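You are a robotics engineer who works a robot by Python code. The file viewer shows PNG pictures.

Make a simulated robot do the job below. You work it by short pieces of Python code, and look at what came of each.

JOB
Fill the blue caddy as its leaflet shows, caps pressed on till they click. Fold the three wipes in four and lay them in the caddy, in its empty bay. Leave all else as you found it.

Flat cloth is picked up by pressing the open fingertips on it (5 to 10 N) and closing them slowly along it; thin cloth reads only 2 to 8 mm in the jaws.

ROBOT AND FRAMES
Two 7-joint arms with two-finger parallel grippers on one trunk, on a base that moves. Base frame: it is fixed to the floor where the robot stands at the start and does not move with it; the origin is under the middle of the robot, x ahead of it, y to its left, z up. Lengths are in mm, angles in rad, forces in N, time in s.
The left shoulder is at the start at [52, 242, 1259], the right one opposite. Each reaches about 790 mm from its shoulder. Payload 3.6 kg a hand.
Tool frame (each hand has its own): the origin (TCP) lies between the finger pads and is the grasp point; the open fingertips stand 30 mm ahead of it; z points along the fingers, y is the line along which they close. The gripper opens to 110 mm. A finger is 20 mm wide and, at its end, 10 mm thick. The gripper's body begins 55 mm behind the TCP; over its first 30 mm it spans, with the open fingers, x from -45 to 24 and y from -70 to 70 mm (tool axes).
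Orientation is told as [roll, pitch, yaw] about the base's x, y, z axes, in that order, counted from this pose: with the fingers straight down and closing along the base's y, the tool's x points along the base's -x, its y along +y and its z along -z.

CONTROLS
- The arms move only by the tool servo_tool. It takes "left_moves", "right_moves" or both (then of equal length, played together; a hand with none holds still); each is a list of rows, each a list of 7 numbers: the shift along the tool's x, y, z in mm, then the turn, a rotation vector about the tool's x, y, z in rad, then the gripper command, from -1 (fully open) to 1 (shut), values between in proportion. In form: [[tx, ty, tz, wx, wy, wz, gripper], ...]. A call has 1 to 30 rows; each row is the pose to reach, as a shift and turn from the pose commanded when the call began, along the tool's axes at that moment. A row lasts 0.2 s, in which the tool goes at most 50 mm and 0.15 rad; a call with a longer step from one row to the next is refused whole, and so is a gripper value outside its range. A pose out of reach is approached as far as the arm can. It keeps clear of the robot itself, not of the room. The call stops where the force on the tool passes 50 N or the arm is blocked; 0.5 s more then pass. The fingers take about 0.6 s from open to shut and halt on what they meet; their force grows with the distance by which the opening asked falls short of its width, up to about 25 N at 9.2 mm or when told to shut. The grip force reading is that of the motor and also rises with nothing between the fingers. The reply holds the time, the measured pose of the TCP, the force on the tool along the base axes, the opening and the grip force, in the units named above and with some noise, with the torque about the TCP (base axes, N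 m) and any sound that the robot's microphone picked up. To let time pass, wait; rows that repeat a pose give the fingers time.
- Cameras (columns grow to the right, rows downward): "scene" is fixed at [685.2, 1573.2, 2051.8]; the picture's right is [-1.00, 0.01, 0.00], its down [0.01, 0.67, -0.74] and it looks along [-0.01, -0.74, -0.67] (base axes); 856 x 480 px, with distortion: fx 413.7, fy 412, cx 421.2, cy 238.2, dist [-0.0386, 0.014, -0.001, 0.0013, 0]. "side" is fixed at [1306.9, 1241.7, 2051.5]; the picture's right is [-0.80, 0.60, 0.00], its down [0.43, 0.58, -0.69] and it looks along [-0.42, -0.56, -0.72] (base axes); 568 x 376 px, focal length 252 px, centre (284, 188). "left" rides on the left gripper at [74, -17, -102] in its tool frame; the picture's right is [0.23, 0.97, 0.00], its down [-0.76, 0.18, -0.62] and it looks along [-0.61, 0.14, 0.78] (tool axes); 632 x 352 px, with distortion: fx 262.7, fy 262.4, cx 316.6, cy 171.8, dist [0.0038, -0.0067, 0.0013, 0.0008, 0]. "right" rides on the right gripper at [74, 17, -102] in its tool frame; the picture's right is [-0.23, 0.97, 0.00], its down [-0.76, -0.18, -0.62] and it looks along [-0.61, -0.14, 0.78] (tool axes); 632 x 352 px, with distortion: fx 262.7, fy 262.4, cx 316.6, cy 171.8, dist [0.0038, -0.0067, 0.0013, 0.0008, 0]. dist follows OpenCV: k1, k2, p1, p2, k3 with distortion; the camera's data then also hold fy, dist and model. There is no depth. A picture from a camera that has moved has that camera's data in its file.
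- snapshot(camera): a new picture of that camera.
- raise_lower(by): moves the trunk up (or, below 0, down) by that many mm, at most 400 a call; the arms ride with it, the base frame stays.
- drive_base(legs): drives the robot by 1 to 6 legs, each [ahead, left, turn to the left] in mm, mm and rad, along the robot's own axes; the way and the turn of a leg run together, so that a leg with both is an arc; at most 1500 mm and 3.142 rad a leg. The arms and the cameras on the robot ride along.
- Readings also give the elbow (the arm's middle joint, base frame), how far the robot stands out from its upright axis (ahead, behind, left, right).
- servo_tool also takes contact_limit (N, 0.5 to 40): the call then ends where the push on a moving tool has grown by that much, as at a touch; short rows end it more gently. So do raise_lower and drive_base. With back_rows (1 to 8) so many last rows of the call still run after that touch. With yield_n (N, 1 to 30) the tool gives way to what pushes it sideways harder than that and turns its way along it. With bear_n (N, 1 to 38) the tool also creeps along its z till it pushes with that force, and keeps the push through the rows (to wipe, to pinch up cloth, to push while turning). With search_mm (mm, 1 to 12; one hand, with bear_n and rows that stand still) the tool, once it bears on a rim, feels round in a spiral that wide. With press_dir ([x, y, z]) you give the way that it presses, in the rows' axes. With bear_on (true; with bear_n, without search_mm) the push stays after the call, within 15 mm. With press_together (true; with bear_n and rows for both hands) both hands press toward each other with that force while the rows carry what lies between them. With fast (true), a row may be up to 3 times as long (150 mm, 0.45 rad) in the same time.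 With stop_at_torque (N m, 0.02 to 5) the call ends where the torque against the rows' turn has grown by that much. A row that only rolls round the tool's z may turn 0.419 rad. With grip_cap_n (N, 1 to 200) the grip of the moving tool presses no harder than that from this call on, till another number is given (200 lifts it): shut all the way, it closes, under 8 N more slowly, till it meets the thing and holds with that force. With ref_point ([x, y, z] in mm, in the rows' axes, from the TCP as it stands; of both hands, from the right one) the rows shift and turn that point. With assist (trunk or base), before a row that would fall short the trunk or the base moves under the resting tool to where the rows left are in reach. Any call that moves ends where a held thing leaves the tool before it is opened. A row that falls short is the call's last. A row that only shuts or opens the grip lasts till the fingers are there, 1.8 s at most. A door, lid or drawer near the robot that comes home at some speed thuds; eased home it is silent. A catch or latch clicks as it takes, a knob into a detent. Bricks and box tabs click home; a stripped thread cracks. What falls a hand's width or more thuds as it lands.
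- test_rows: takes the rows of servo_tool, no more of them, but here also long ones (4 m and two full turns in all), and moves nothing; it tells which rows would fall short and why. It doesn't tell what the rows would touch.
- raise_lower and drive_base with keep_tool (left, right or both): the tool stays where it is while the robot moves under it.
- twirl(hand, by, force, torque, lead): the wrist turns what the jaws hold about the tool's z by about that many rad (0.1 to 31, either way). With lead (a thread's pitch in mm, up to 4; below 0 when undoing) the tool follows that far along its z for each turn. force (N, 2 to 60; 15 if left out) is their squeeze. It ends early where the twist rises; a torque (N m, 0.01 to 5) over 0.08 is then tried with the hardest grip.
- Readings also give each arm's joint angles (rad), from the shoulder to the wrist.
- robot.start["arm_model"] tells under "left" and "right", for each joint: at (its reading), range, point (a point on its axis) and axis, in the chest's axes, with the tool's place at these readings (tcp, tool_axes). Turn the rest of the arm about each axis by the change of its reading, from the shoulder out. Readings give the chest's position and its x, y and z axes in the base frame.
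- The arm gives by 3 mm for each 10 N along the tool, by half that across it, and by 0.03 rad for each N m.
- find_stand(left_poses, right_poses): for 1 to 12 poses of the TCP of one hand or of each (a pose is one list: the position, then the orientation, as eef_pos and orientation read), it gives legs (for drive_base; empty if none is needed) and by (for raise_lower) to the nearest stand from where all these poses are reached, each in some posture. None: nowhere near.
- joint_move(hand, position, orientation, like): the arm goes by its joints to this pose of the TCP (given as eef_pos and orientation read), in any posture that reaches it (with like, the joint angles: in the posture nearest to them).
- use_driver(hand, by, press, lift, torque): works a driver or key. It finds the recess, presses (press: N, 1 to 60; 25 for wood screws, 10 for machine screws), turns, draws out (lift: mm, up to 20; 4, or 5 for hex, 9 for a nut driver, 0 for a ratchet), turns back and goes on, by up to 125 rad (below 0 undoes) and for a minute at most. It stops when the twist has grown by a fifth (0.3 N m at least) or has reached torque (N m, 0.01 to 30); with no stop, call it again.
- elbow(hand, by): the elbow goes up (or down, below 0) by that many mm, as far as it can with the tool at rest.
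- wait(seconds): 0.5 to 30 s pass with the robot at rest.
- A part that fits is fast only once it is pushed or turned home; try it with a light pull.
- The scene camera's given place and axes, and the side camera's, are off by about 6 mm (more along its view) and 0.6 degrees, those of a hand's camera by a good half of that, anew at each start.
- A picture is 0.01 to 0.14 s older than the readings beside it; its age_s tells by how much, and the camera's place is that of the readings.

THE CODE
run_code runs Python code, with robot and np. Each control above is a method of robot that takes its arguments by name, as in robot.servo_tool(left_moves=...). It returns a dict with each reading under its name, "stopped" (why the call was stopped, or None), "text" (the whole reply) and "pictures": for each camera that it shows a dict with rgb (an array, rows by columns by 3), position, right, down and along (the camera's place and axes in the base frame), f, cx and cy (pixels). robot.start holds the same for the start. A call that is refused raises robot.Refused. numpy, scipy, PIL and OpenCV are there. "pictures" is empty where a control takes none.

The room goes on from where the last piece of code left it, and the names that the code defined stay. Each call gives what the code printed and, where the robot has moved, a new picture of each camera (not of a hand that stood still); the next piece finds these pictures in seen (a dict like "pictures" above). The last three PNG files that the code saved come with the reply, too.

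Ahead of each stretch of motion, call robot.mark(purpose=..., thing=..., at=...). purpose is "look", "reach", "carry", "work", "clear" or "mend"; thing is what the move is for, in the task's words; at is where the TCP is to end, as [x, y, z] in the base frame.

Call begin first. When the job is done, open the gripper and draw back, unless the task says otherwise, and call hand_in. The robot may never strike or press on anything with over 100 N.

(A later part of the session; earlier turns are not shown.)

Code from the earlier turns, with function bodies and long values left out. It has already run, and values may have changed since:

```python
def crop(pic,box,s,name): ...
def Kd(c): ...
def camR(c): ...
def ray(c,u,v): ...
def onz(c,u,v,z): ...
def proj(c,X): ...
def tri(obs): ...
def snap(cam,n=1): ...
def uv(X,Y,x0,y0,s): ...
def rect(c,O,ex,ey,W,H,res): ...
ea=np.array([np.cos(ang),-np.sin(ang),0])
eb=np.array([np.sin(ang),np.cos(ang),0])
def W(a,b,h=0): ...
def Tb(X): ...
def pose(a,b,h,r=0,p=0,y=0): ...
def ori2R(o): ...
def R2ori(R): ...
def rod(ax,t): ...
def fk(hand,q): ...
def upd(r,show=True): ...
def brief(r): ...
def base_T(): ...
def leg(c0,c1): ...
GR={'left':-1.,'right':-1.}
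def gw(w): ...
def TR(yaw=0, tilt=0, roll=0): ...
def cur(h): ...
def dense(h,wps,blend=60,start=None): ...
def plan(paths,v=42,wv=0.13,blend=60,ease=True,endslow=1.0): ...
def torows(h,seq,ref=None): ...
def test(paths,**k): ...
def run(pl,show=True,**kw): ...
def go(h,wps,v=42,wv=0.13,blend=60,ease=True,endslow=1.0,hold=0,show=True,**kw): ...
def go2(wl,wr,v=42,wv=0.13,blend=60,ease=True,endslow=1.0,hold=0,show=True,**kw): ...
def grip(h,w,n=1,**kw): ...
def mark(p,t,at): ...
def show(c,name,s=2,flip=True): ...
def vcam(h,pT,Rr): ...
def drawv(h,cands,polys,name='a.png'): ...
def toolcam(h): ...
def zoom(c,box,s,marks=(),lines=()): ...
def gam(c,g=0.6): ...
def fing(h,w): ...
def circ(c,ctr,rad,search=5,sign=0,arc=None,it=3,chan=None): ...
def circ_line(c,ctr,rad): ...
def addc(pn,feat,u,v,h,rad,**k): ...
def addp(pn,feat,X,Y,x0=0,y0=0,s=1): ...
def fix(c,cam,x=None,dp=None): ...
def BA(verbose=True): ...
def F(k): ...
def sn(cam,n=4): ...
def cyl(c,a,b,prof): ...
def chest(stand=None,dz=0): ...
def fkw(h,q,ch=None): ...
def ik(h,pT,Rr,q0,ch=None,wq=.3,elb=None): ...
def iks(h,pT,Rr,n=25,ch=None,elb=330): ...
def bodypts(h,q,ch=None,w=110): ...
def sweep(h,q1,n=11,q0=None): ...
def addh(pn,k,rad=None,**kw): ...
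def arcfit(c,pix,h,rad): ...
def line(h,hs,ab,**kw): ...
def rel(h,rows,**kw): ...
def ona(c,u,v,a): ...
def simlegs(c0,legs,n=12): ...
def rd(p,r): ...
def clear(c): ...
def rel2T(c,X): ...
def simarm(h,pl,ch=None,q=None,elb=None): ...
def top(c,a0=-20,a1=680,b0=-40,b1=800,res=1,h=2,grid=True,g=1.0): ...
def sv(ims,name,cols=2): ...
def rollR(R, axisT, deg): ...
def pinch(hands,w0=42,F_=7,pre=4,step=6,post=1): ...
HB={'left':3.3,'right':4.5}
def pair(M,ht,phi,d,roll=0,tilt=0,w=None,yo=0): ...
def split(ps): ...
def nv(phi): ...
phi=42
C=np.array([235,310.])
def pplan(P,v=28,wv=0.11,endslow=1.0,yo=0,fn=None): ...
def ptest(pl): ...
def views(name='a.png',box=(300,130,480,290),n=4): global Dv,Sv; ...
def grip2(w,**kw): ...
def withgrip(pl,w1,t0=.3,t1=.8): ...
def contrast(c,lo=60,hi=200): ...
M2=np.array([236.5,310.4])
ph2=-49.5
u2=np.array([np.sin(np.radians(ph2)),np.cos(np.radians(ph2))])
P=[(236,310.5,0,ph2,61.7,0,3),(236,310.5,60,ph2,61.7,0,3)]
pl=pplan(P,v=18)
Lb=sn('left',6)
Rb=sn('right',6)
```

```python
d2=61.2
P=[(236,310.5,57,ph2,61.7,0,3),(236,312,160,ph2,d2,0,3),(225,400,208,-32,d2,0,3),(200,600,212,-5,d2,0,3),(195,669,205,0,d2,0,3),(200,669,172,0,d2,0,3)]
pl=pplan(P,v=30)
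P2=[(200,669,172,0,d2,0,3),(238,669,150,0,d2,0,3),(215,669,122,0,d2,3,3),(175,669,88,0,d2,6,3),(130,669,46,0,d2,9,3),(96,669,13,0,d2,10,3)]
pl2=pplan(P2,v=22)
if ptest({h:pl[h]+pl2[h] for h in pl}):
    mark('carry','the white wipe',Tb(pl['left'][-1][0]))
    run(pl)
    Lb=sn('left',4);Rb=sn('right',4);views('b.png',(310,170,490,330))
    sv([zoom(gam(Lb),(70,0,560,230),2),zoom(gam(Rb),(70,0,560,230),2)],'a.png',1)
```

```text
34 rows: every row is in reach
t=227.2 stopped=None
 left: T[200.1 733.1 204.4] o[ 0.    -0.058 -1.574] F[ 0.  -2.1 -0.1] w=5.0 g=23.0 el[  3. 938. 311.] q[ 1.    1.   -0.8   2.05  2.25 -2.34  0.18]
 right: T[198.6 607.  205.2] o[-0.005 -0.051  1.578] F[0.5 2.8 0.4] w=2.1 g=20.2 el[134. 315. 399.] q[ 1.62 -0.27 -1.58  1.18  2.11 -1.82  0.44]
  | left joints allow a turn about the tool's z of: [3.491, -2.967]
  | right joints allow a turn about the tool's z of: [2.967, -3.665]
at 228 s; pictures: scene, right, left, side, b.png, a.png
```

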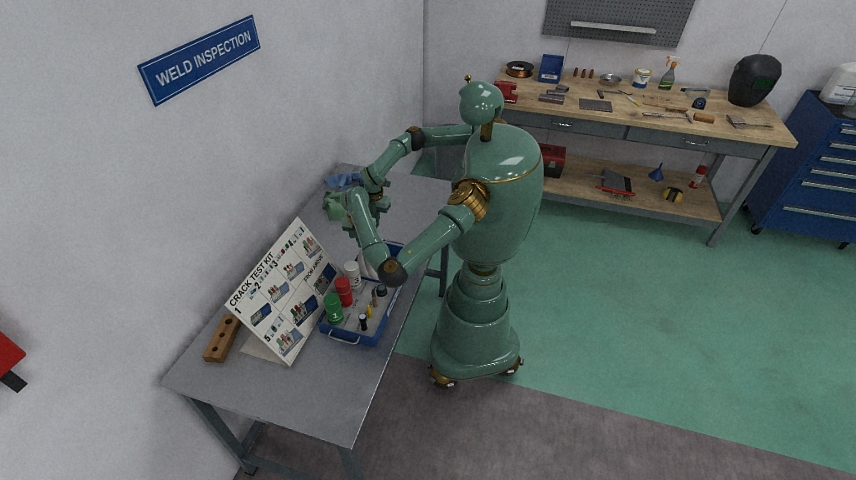

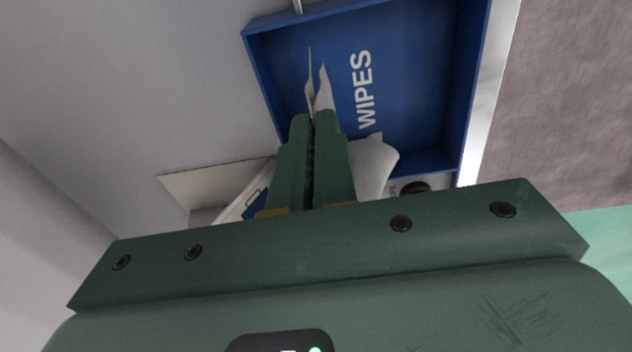

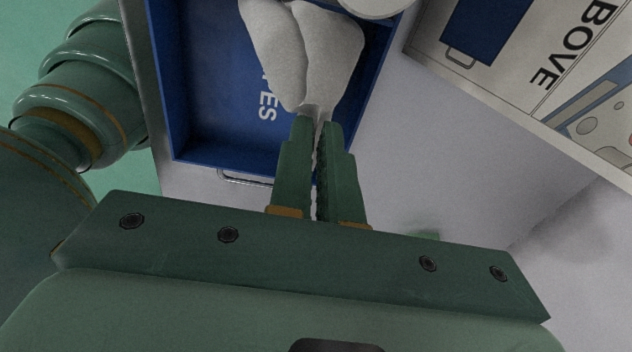

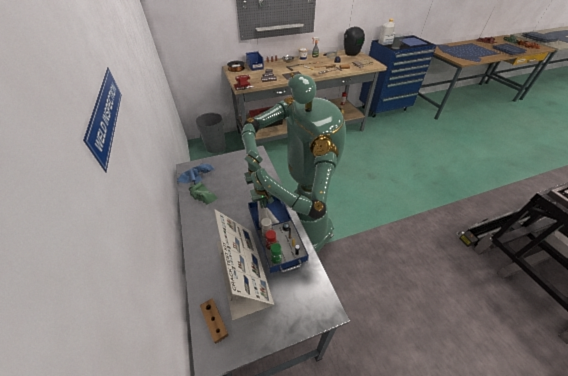

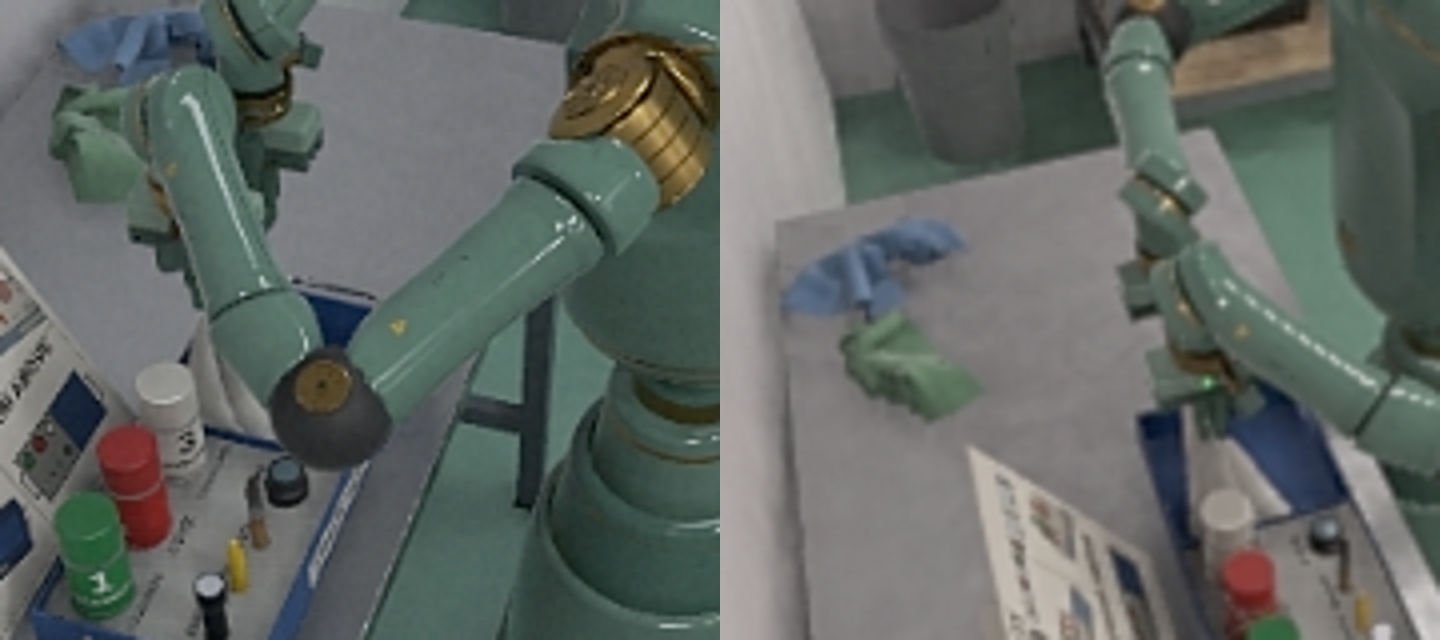

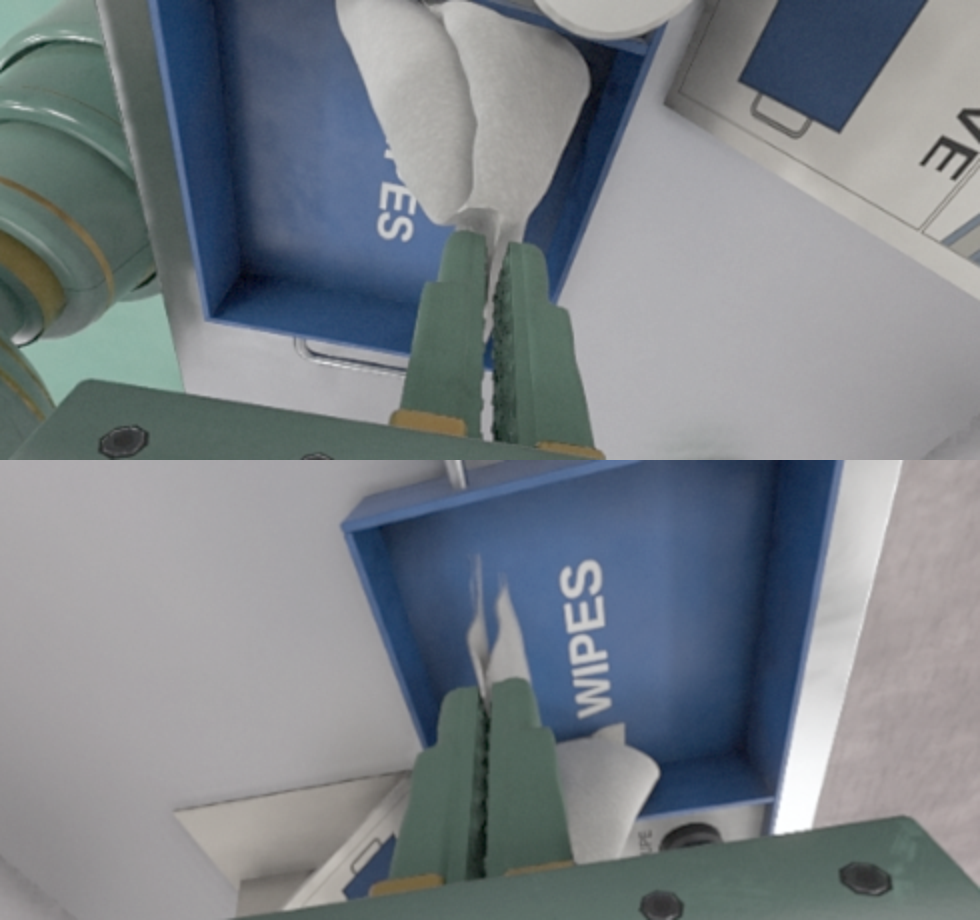

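```python
Mb=662
P2=[(199.4,670,171,0,61.4,0,3),(238,Mb,152,0,60.5,0,3),(215,Mb,122,0,60.5,3,3),(175,Mb,88,0,60.5,6,3),(130,Mb,48,0,60.5,9,3),(96,Mb,16,0,60.5,10,3)]
pl2=pplan(P2,v=20)
mark('carry','the white wipe',Tb(pl2['left'][-1][0]))
run(pl2)
Lb=sn('left',4);Rb=sn('right',4);views('b.png',(310,170,490,330))
sv([zoom(gam(Lb),(70,0,560,230),2),zoom(gam(Rb),(70,0,560,230),2)],'a.png',1)
```

```text
t=231.2 stopped=None
 left: T[ 90.5 723.3  49.5] o[ 0.167 -0.049 -1.577] F[-0.1 -1.4  0.3] w=2.1 g=15.6 el[-124.  956.  253.] q[ 0.14  1.09 -0.6   2.37  1.29 -1.74 -0.07]
 right: T[ 89.8 599.4  50.1] o[-0.175 -0.054  1.573] F[0.6 1.4 0.5] w=2.1 g=19.4 el[117. 317. 317.] q[ 1.37 -0.29 -1.91  1.52  1.57 -1.58  0.83]
  | left joints allow a turn about the tool's z of: [2.967, -3.142]
  | right joints allow a turn about the tool's z of: [2.094, -3.84]
at 231 s; pictures: scene, right, left, side, b.png, a.png
```

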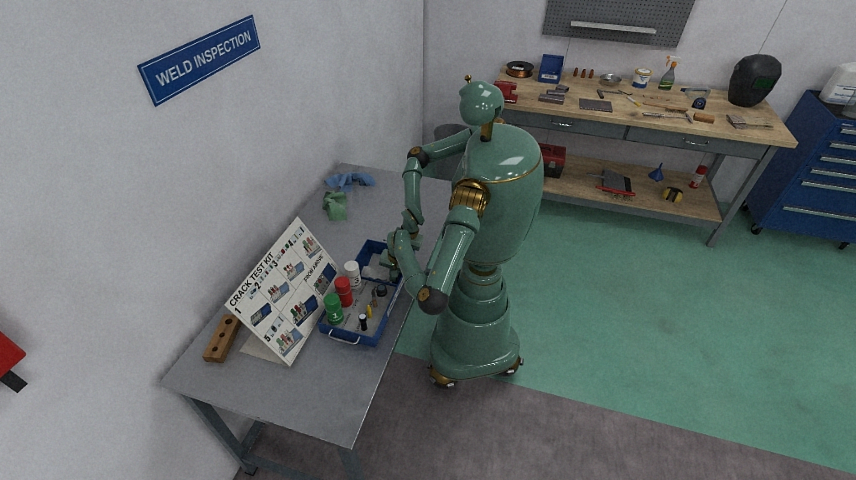

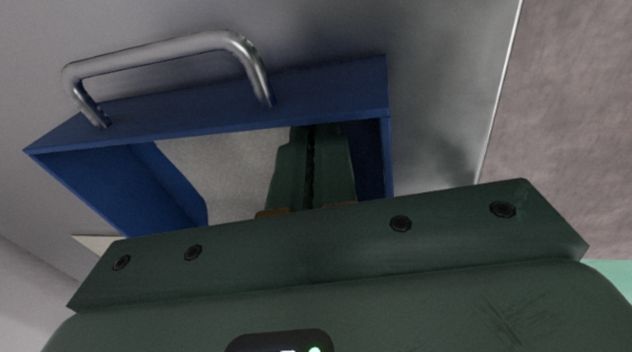

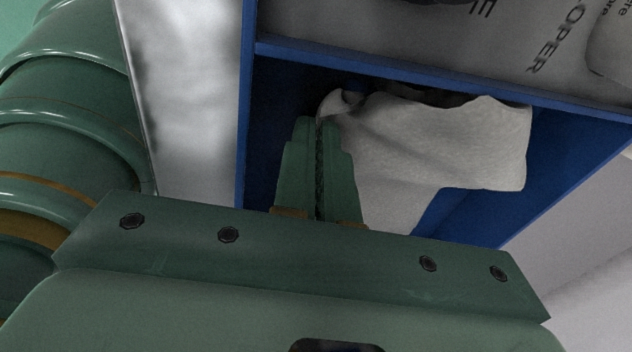

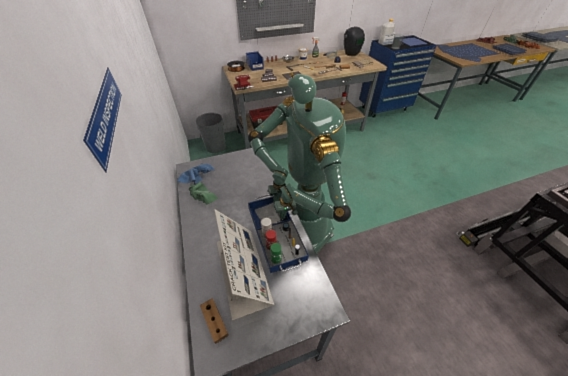

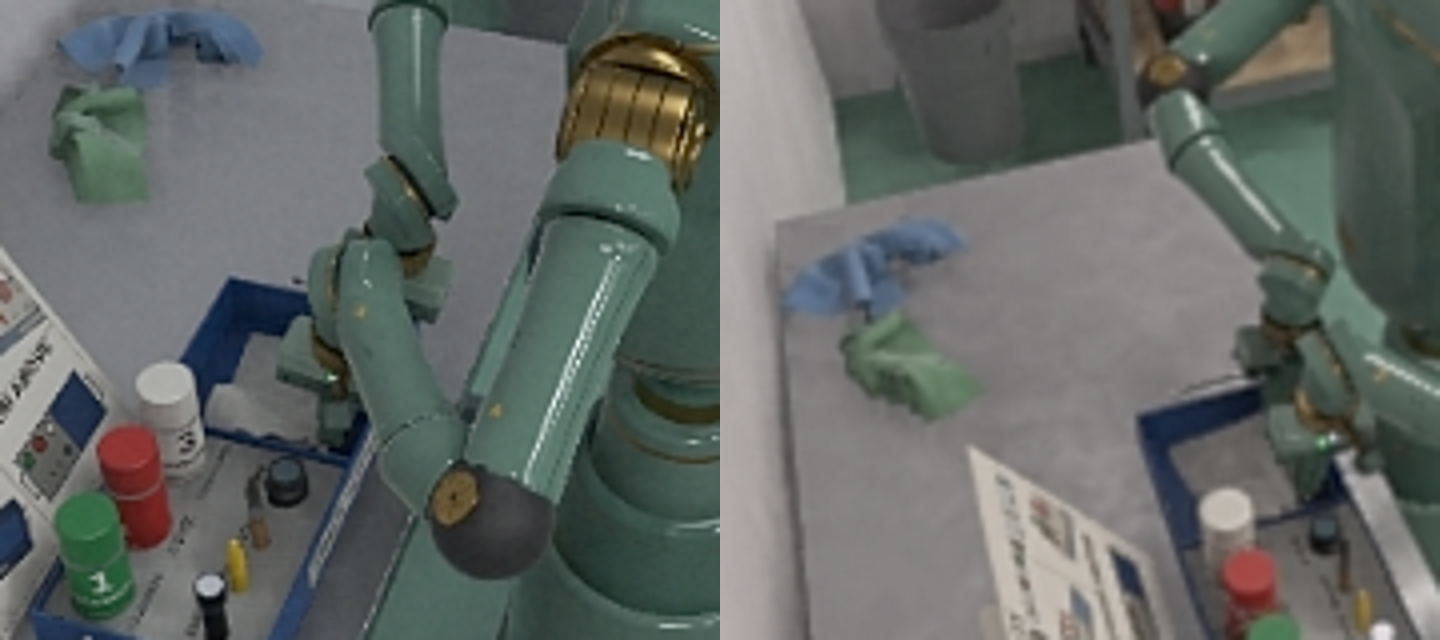

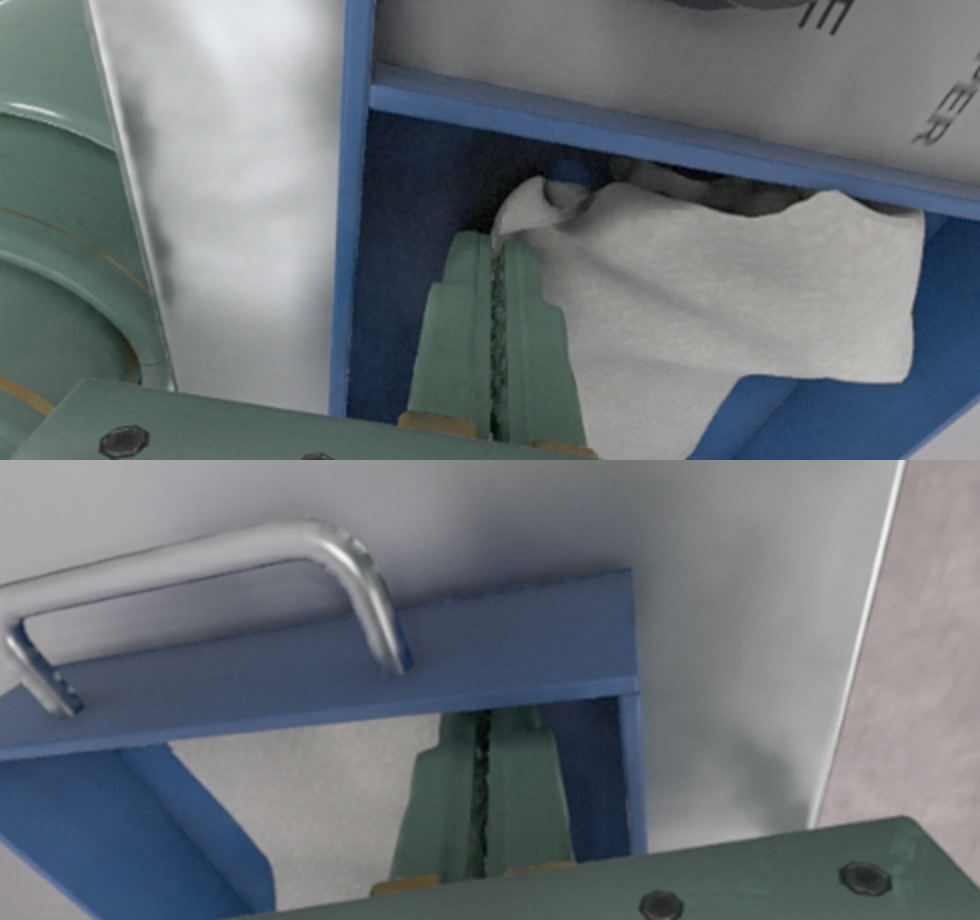

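```python
mark('clear','the white wipe',(150,700,170))
grip2(17)
wl=[((84,723,95),None),((150,700,165),TR(-90,0),20)]
wr=[((83,599,100),None),((170,420,190),TR(70,0),30)]
go2(wl,wr,blend=25)
Lb=sn('left',6);Rb=sn('right',4);views('b.png',(310,170,490,330))
sv([zoom(gam(Lb),(130,0,520,230),3)],'a.png',1)
```

```text
t=231.8 stopped=None
 left: T[ 90.3 723.9  49.1] o[ 0.172 -0.047 -1.579] F[-0.2  0.4  0.5] w=17.0 g=0.1 el[-125.  957.  254.] q[ 0.14  1.09 -0.6   2.37  1.28 -1.73 -0.07]
 right: T[ 90.4 599.3  50.6] o[-0.173 -0.054  1.573] F[ 0.5 -0.3  0.3] w=17.0 g=0.2 el[117. 317. 317.] q[ 1.37 -0.28 -1.9   1.52  1.57 -1.58  0.83]
  | left joints allow a turn about the tool's z of: [2.967, -3.142]
  | right joints allow a turn about the tool's z of: [2.094, -3.84]
t=234.1 stopped=None
 left: T[150.5 700.7 165.4] o[ 0.003  0.    -1.573] F[ 0.   0.2 -0.1] w=19.9 g=0.1 el[ -8. 933. 288.] q[ 0.86  0.98 -0.84  2.25  2.11 -2.33  0.36]
 right: T[170.4 421.7 190.7] o[-0.002  0.007  1.223] F[ 0.1  0.  -0.1] w=30.4 g=0.1 el[146. 137. 423.] q[ 1.71  0.3  -1.72  1.9   2.1  -1.72  0.89]
  | left joints allow a turn about the tool's z of: [3.665, -2.793]
  | right joints allow a turn about the tool's z of: [2.967, -4.363]
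at 234 s; pictures: scene, right, left, side, b.png, a.png
```

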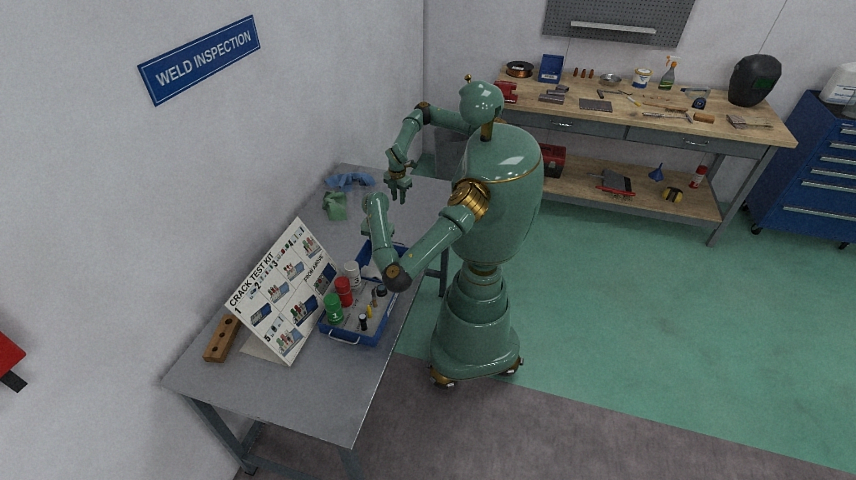

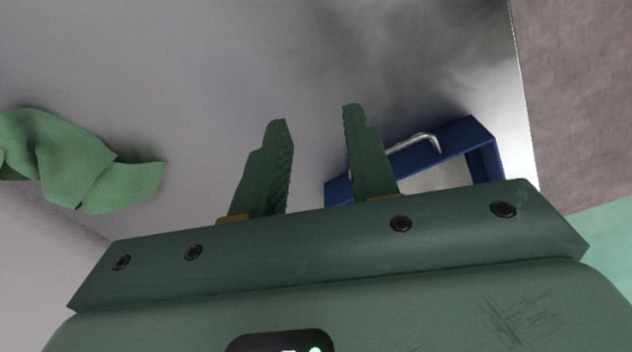

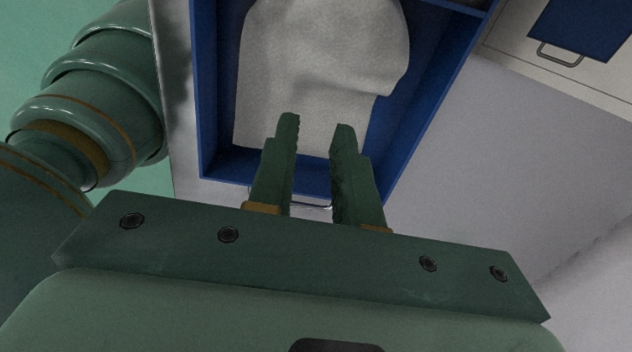

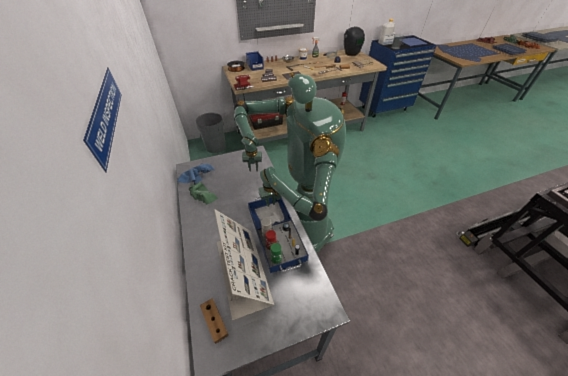

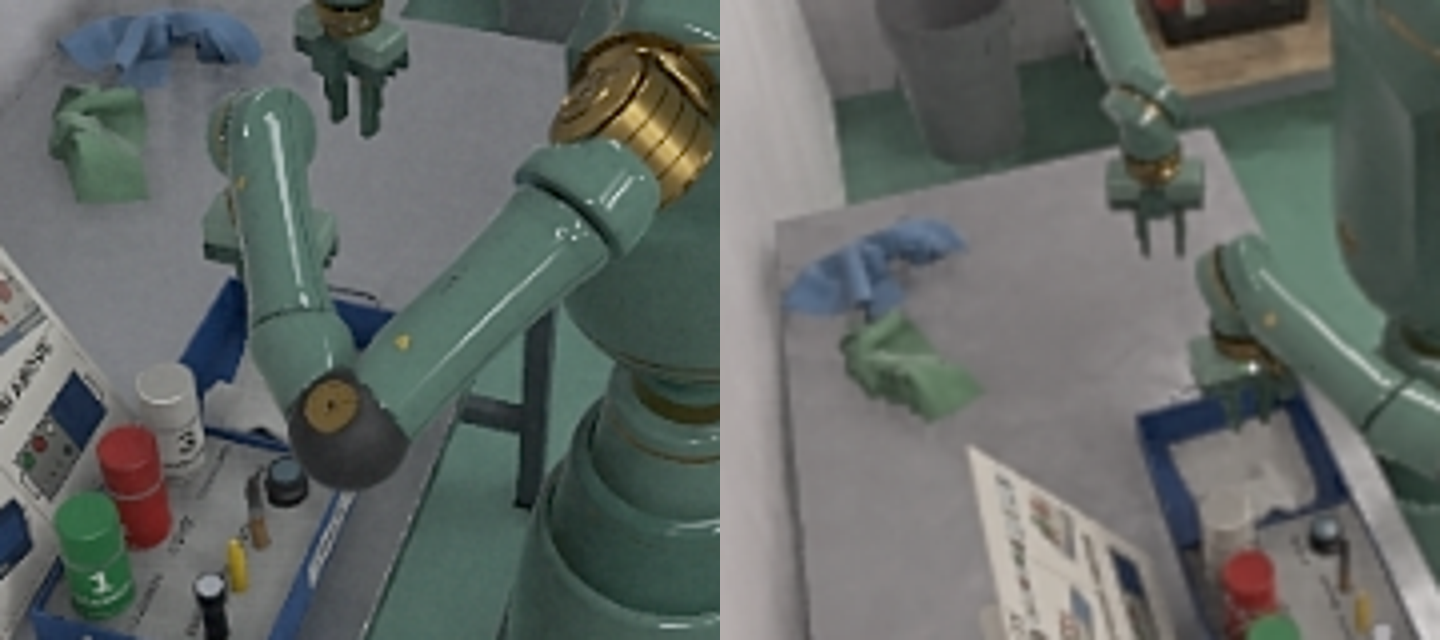

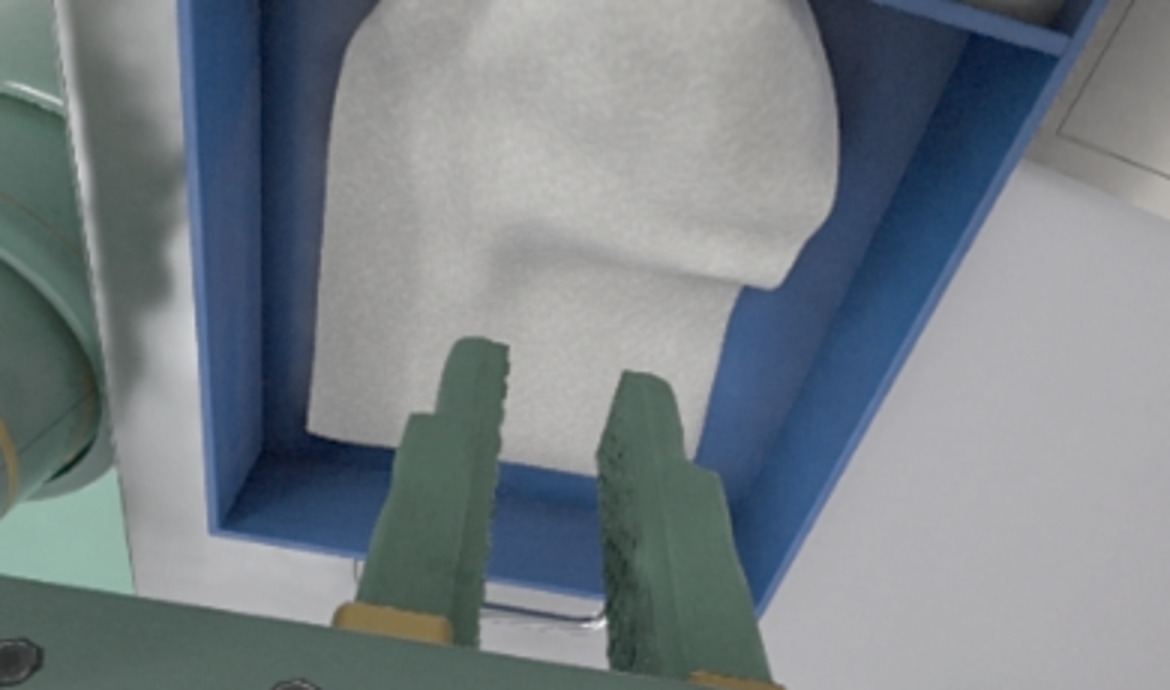

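```python
Sv=sn('scene',12);Dv=sn('side',12)
sv([zoom(gam(Sv),(345,235,415,295),10),zoom(gam(Dv),(243,190,293,233),14)],'a.png')
sv([top(Lb,b0=540,b1=820,a0=30,a1=300,h=8,res=.5),top(Lb,b0=540,b1=820,a0=30,a1=300,h=45,res=.5),top(Dv,b0=540,b1=820,a0=30,a1=300,h=8,res=.5),top(Dv,b0=540,b1=820,a0=30,a1=300,h=45,res=.5)],'b.png')
```

```text
at 234 s; pictures: a.png, b.png
```

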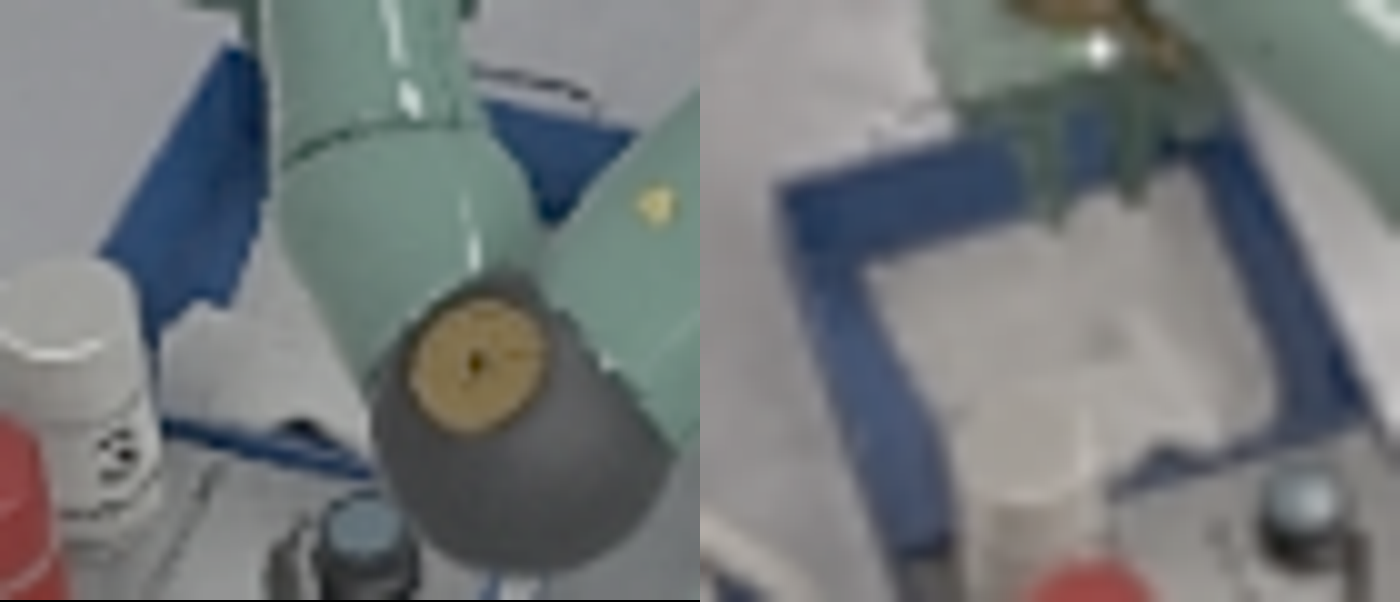

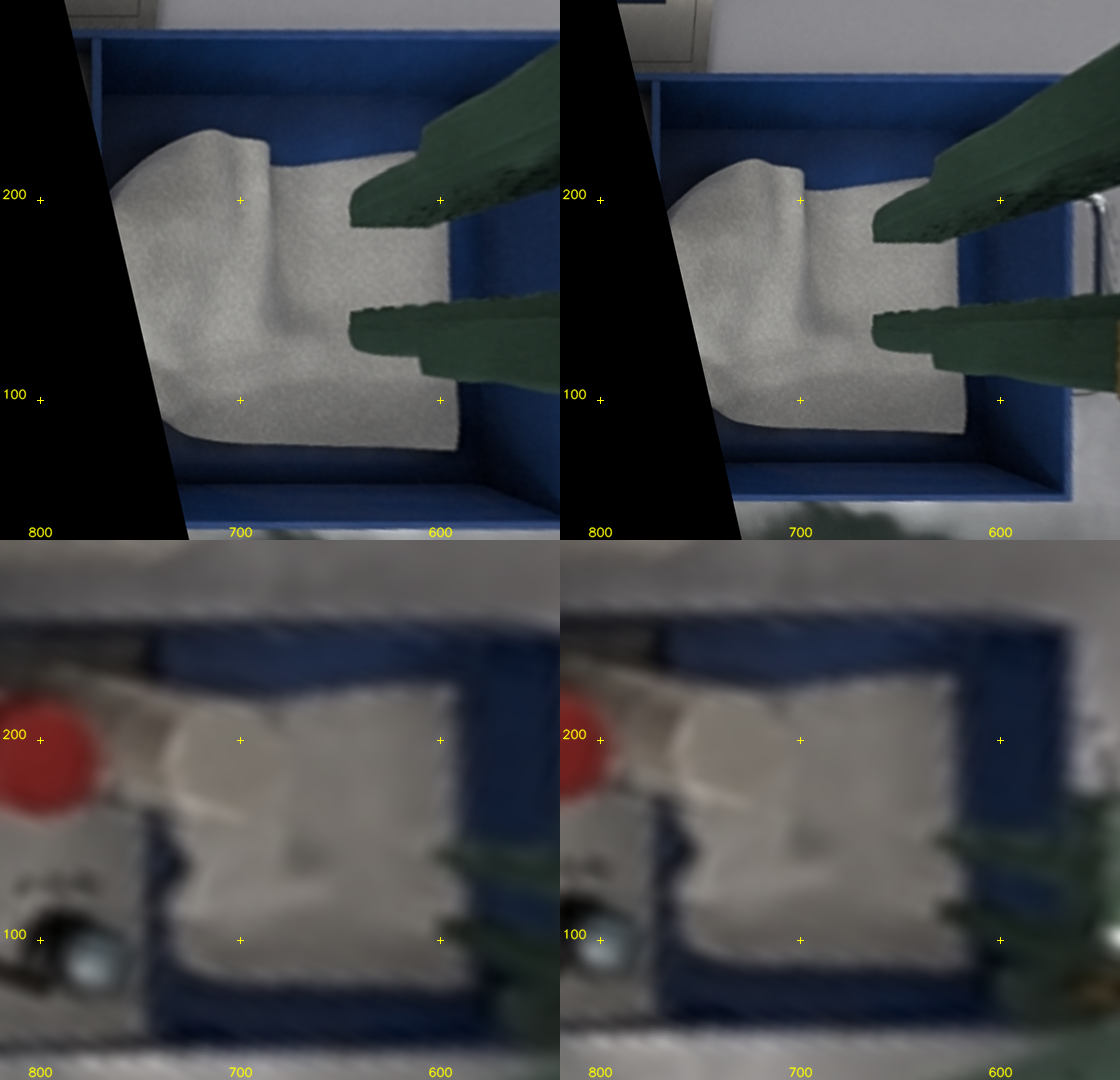

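```python
print(Tb(tri([(Lb,389,96),(Sv,364.3,264.7)])[0]),Tb(tri([(Lb,409,68),(Sv,360.8,269.5)])[0]))
def tipw(h,a,b,ht,Rr,w=None):
    z=Rr[:,2];return (tuple(np.array([a,b,ht+HB[h]])-30*np.array([z@ea,z@eb,z[2]])),Rr,w)
Rr=TR(-90,0)
wl=[tipw('left',168,668,60,Rr,58),tipw('left',168,672,20,Rr),tipw('left',168,705,14,Rr),tipw('left',168,740,10,Rr)]
mark('work','the white wipe',wl[-1][0])
go('left',wl,v=24,blend=15)
r=line('left',[40,37,34],(168,740),contact_limit=5)
Lb=sn('left',4)
sv([zoom(gam(Lb),(130,0,560,230),3)],'a.png',1)
```

```text
[220.54927503 695.42497852  34.82682471] [225.76593056 722.477839    34.18452193]
t=237.0 stopped=None
 left: T[167.5 739.2  43.7] o[ 0.    -0.002 -1.567] F[ 0.3 -0.4  1.3] w=56.1 g=0.5 el[-60. 917. 221.] q[ 0.45  0.89 -0.64  2.    1.62 -2.07 -0.12]
 right: T[170.3 421.5 190.6] o[-0.002  0.007  1.223] F[ 0.2 -0.   0. ] w=30.4 g=0.0 el[146. 138. 422.] q[ 1.72  0.3  -1.72  1.9   2.1  -1.72  0.9 ]
  | left joints allow a turn about the tool's z of: [2.793, -3.142]
t=238.0 stopped=stopped in row 3 (left hand): the force on the tool changed by as much as was asked; the commanded pose now lies on the row's line, as far along as the tool got
 left: T[167.8 739.5  42.4] o[ 0.002 -0.002 -1.567] F[ 0.5 -0.   0.9] w=56.3 g=0.2 el[-61. 917. 220.] q[ 0.44  0.89 -0.64  2.    1.61 -2.06 -0.13]
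 right: T[170.1 421.4 190.7] o[-0.002  0.007  1.223] F[ 0.2 -0.4  0.1] w=30.4 g=0.1 el[146. 138. 422.] q[ 1.72  0.3  -1.72  1.9   2.1  -1.72  0.9 ]
  | left joints allow a turn about the tool's z of: [2.793, -3.142]
  | stopped in row 3 (left hand): the force on the tool changed by as much as was asked; the commanded pose now lies on the row's line, as far along as the tool got
at 238 s; pictures: scene, left, side, a.png
```

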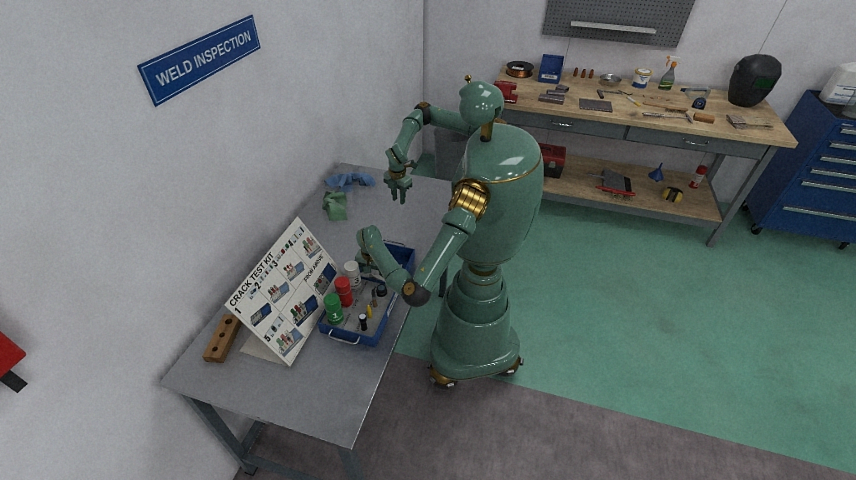

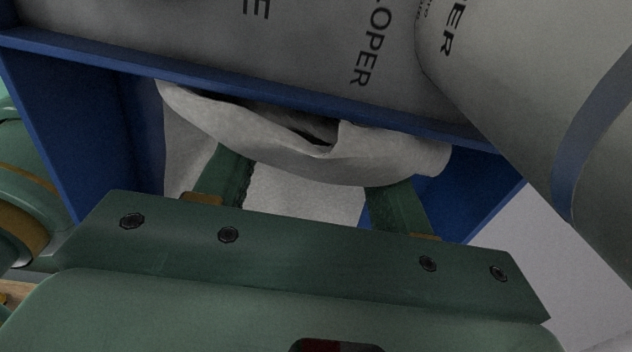

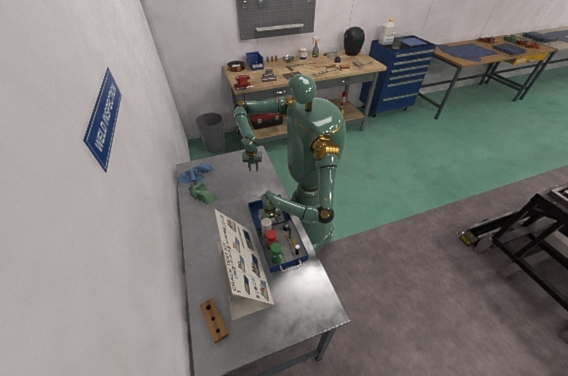

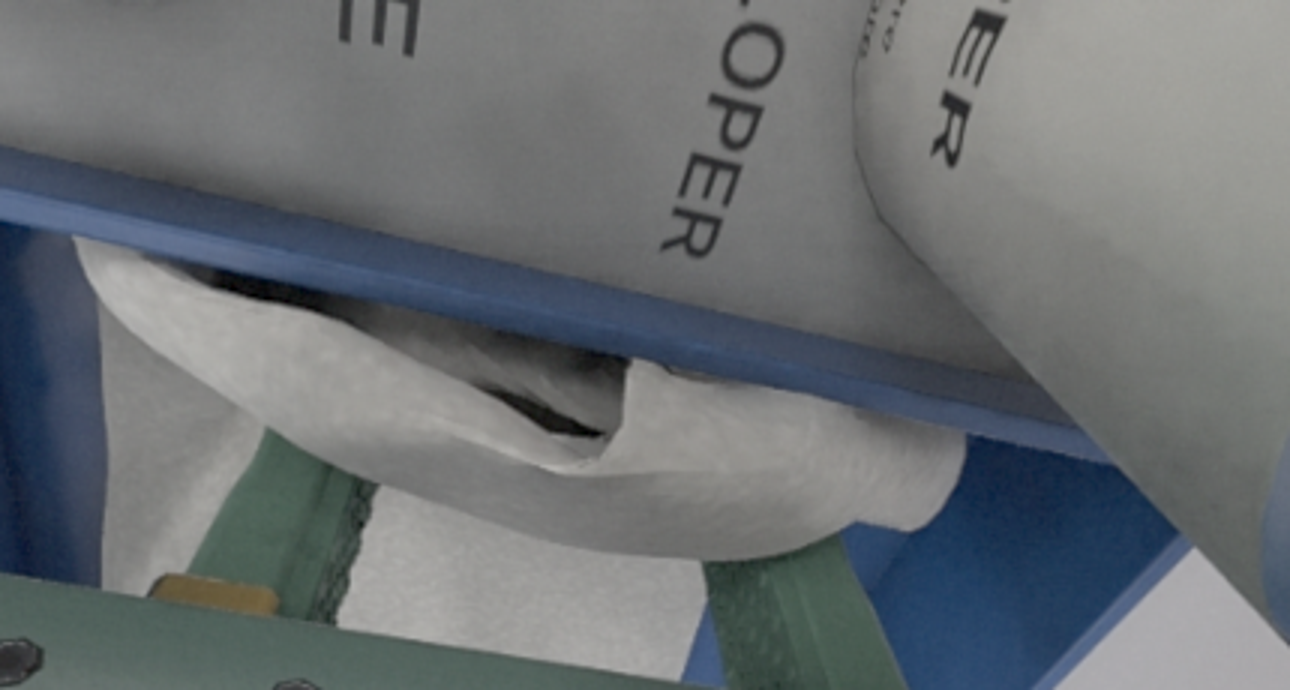

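```python
mark('clear','the white wipe',(160,725,165))
go('left',[((168,735,80),None),((160,725,165),None,70)],blend=25)
Lb=sn('left',6);Sv=sn('scene',8);Dv=sn('side',8)
sv([zoom(gam(Lb),(130,0,520,230),3)],'a.png',1)
sv([zoom(gam(Sv),(345,235,415,295),10),zoom(gam(Dv),(243,190,293,233),14)],'b.png')
sv([top(Lb,b0=540,b1=820,a0=30,a1=300,h=8,res=.5),top(Dv,b0=540,b1=820,a0=30,a1=300,h=8,res=.5)],'c.png')
```

```text
t=239.4 stopped=None
 left: T[160.4 724.9 164.1] o[-0.005  0.005 -1.565] F[ 0.4  0.8 -0.3] w=68.5 g=0.0 el[-18. 942. 292.] q[ 0.84  1.02 -0.8   2.2   2.11 -2.31  0.26]
 right: T[170.3 421.7 190.6] o[-0.002  0.007  1.223] F[ 0.3 -0.2  0.1] w=30.4 g=0.1 el[146. 138. 422.] q[ 1.72  0.3  -1.72  1.9   2.1  -1.72  0.9 ]
  | left joints allow a turn about the tool's z of: [3.491, -2.793]
at 239 s; pictures: scene, left, side, a.png, b.png, c.png
```

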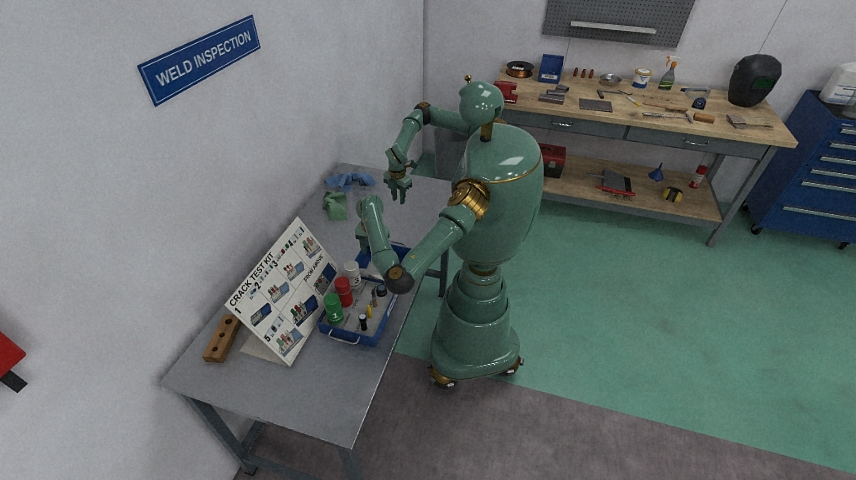

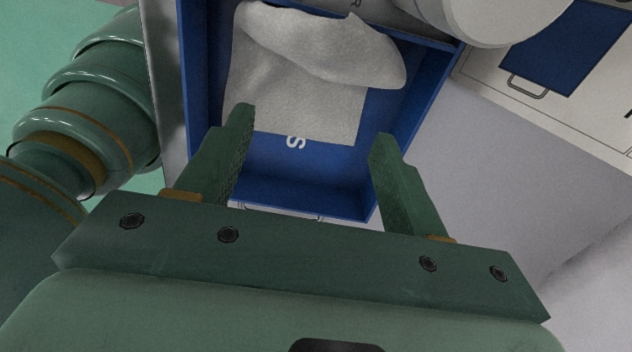

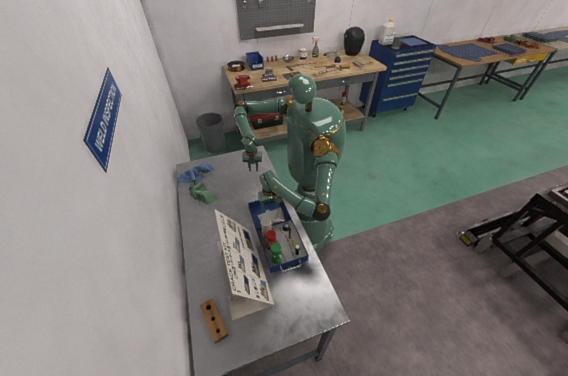

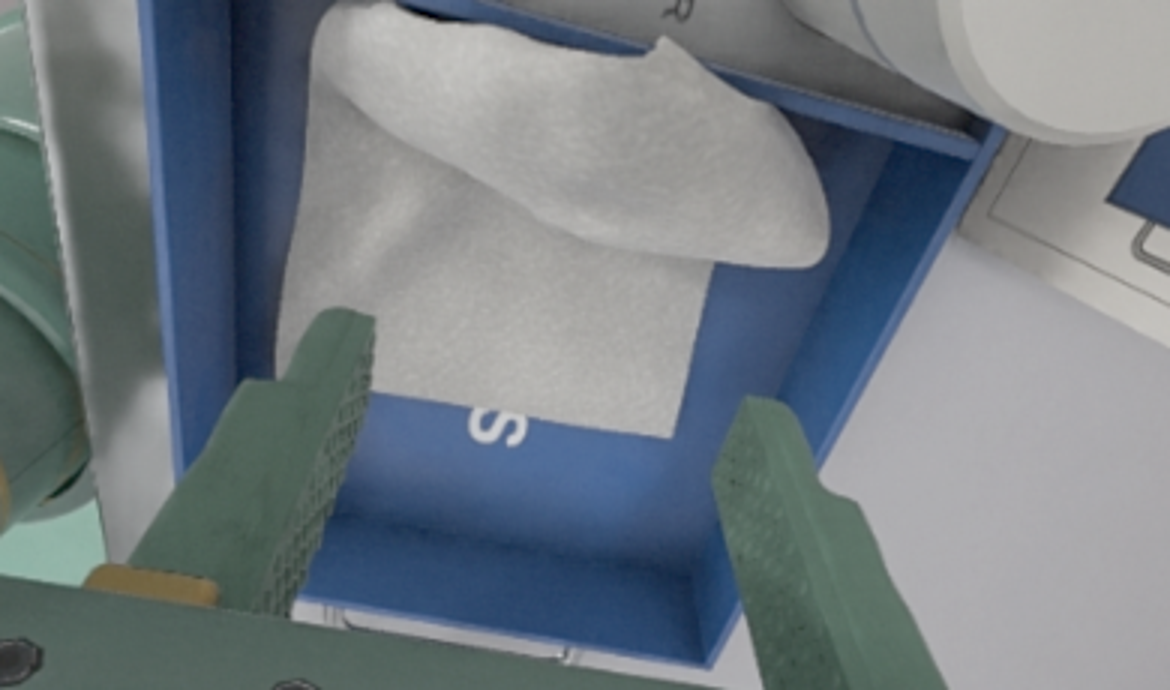

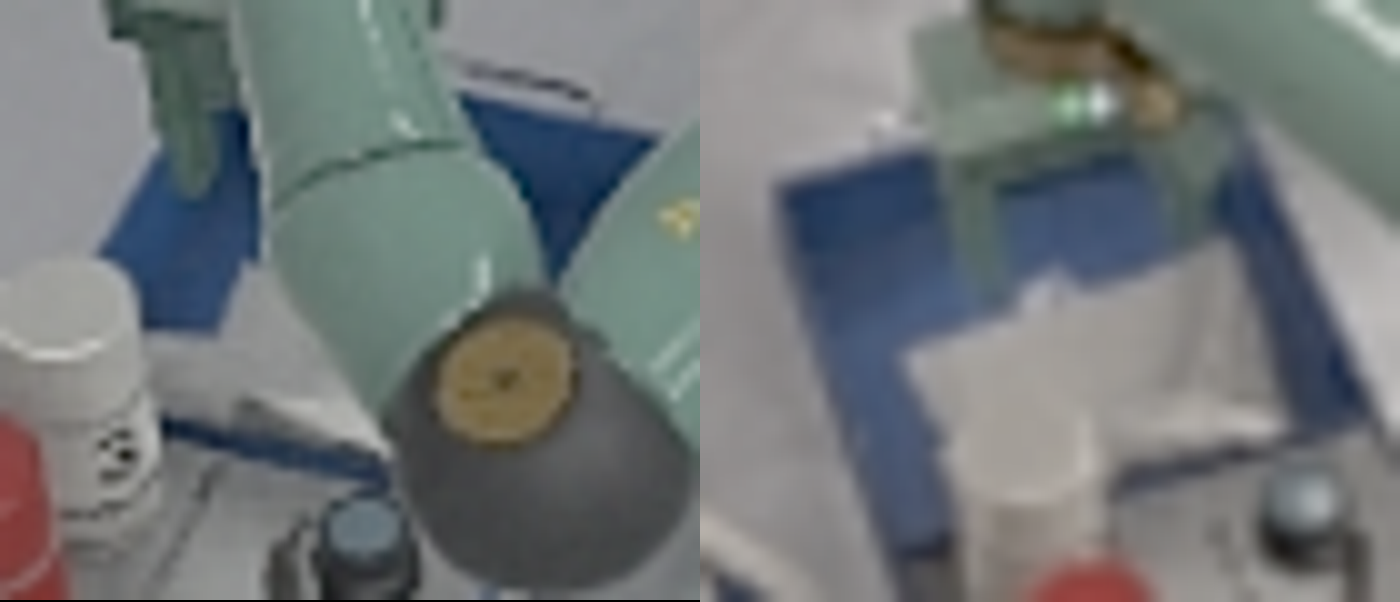

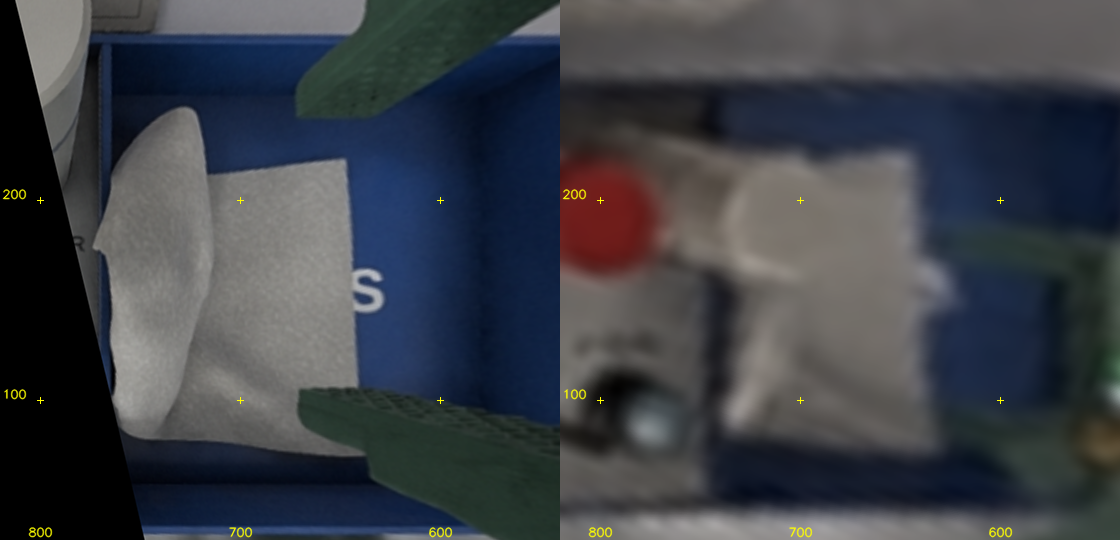

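```python
def slide(h,dT,F_,n,**kw):
    p,Rr=cur(h);v=Rr.T@(ea*dT[0]+eb*dT[1])
    rows=[[0,0,0,0,0,0,GR[h]]]+[[*map(float,v*(i+1)/n),0,0,0,GR[h]] for i in range(n)]
    return upd(robot.servo_tool(**{h+'_moves':rows},bear_n=F_,**kw))
mark('mend','the white wipe',(152,606,41))
go('left',[((152,662,100),TR(-90,0),68),((152,662,45),TR(-90,0),68)],v=36,blend=30)
r=slide('left',(0,-57),3,6)
Lb=sn('left',6);Sv=sn('scene',8);Dv=sn('side',8)
sv([zoom(gam(Lb),(130,0,560,230),3)],'a.png',1)
sv([zoom(gam(Sv),(345,235,415,295),10),zoom(gam(Dv),(243,190,293,233),14)],'b.png')
```

```text
t=241.0 stopped=None
 left: T[152.8 661.6  44.8] o[ 2.000e-03 -1.000e-03 -1.573e+00] F[0.1 0.3 0. ] w=68.5 g=0.0 el[-32. 883. 200.] q[ 0.55  0.75 -0.82  2.07  1.62 -2.19  0.15]
 right: T[170.4 421.6 190.7] o[-0.002  0.007  1.223] F[ 0.2 -0.2  0.2] w=30.4 g=0.1 el[146. 138. 422.] q[ 1.72  0.3  -1.72  1.9   2.1  -1.72  0.9 ]
  | left joints allow a turn about the tool's z of: [3.142, -2.793]
t=242.9 stopped=None
 left: T[151.8 604.5  38.4] o[ 2.000e-03 -1.000e-03 -1.573e+00] F[0.3 0.5 0.3] w=68.5 g=0.0 el[ -6. 843. 184.] q[ 0.61  0.6  -0.94  2.03  1.6  -2.25  0.3 ]
 right: T[170.4 421.6 190.6] o[-0.002  0.007  1.223] F[ 0.2 -0.2  0.2] w=30.4 g=0.1 el[146. 138. 422.] q[ 1.71  0.3  -1.72  1.9   2.1  -1.72  0.9 ]
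  | left joints allow a turn about the tool's z of: [3.316, -2.618]
at 243 s; pictures: scene, left, side, a.png, b.png
```

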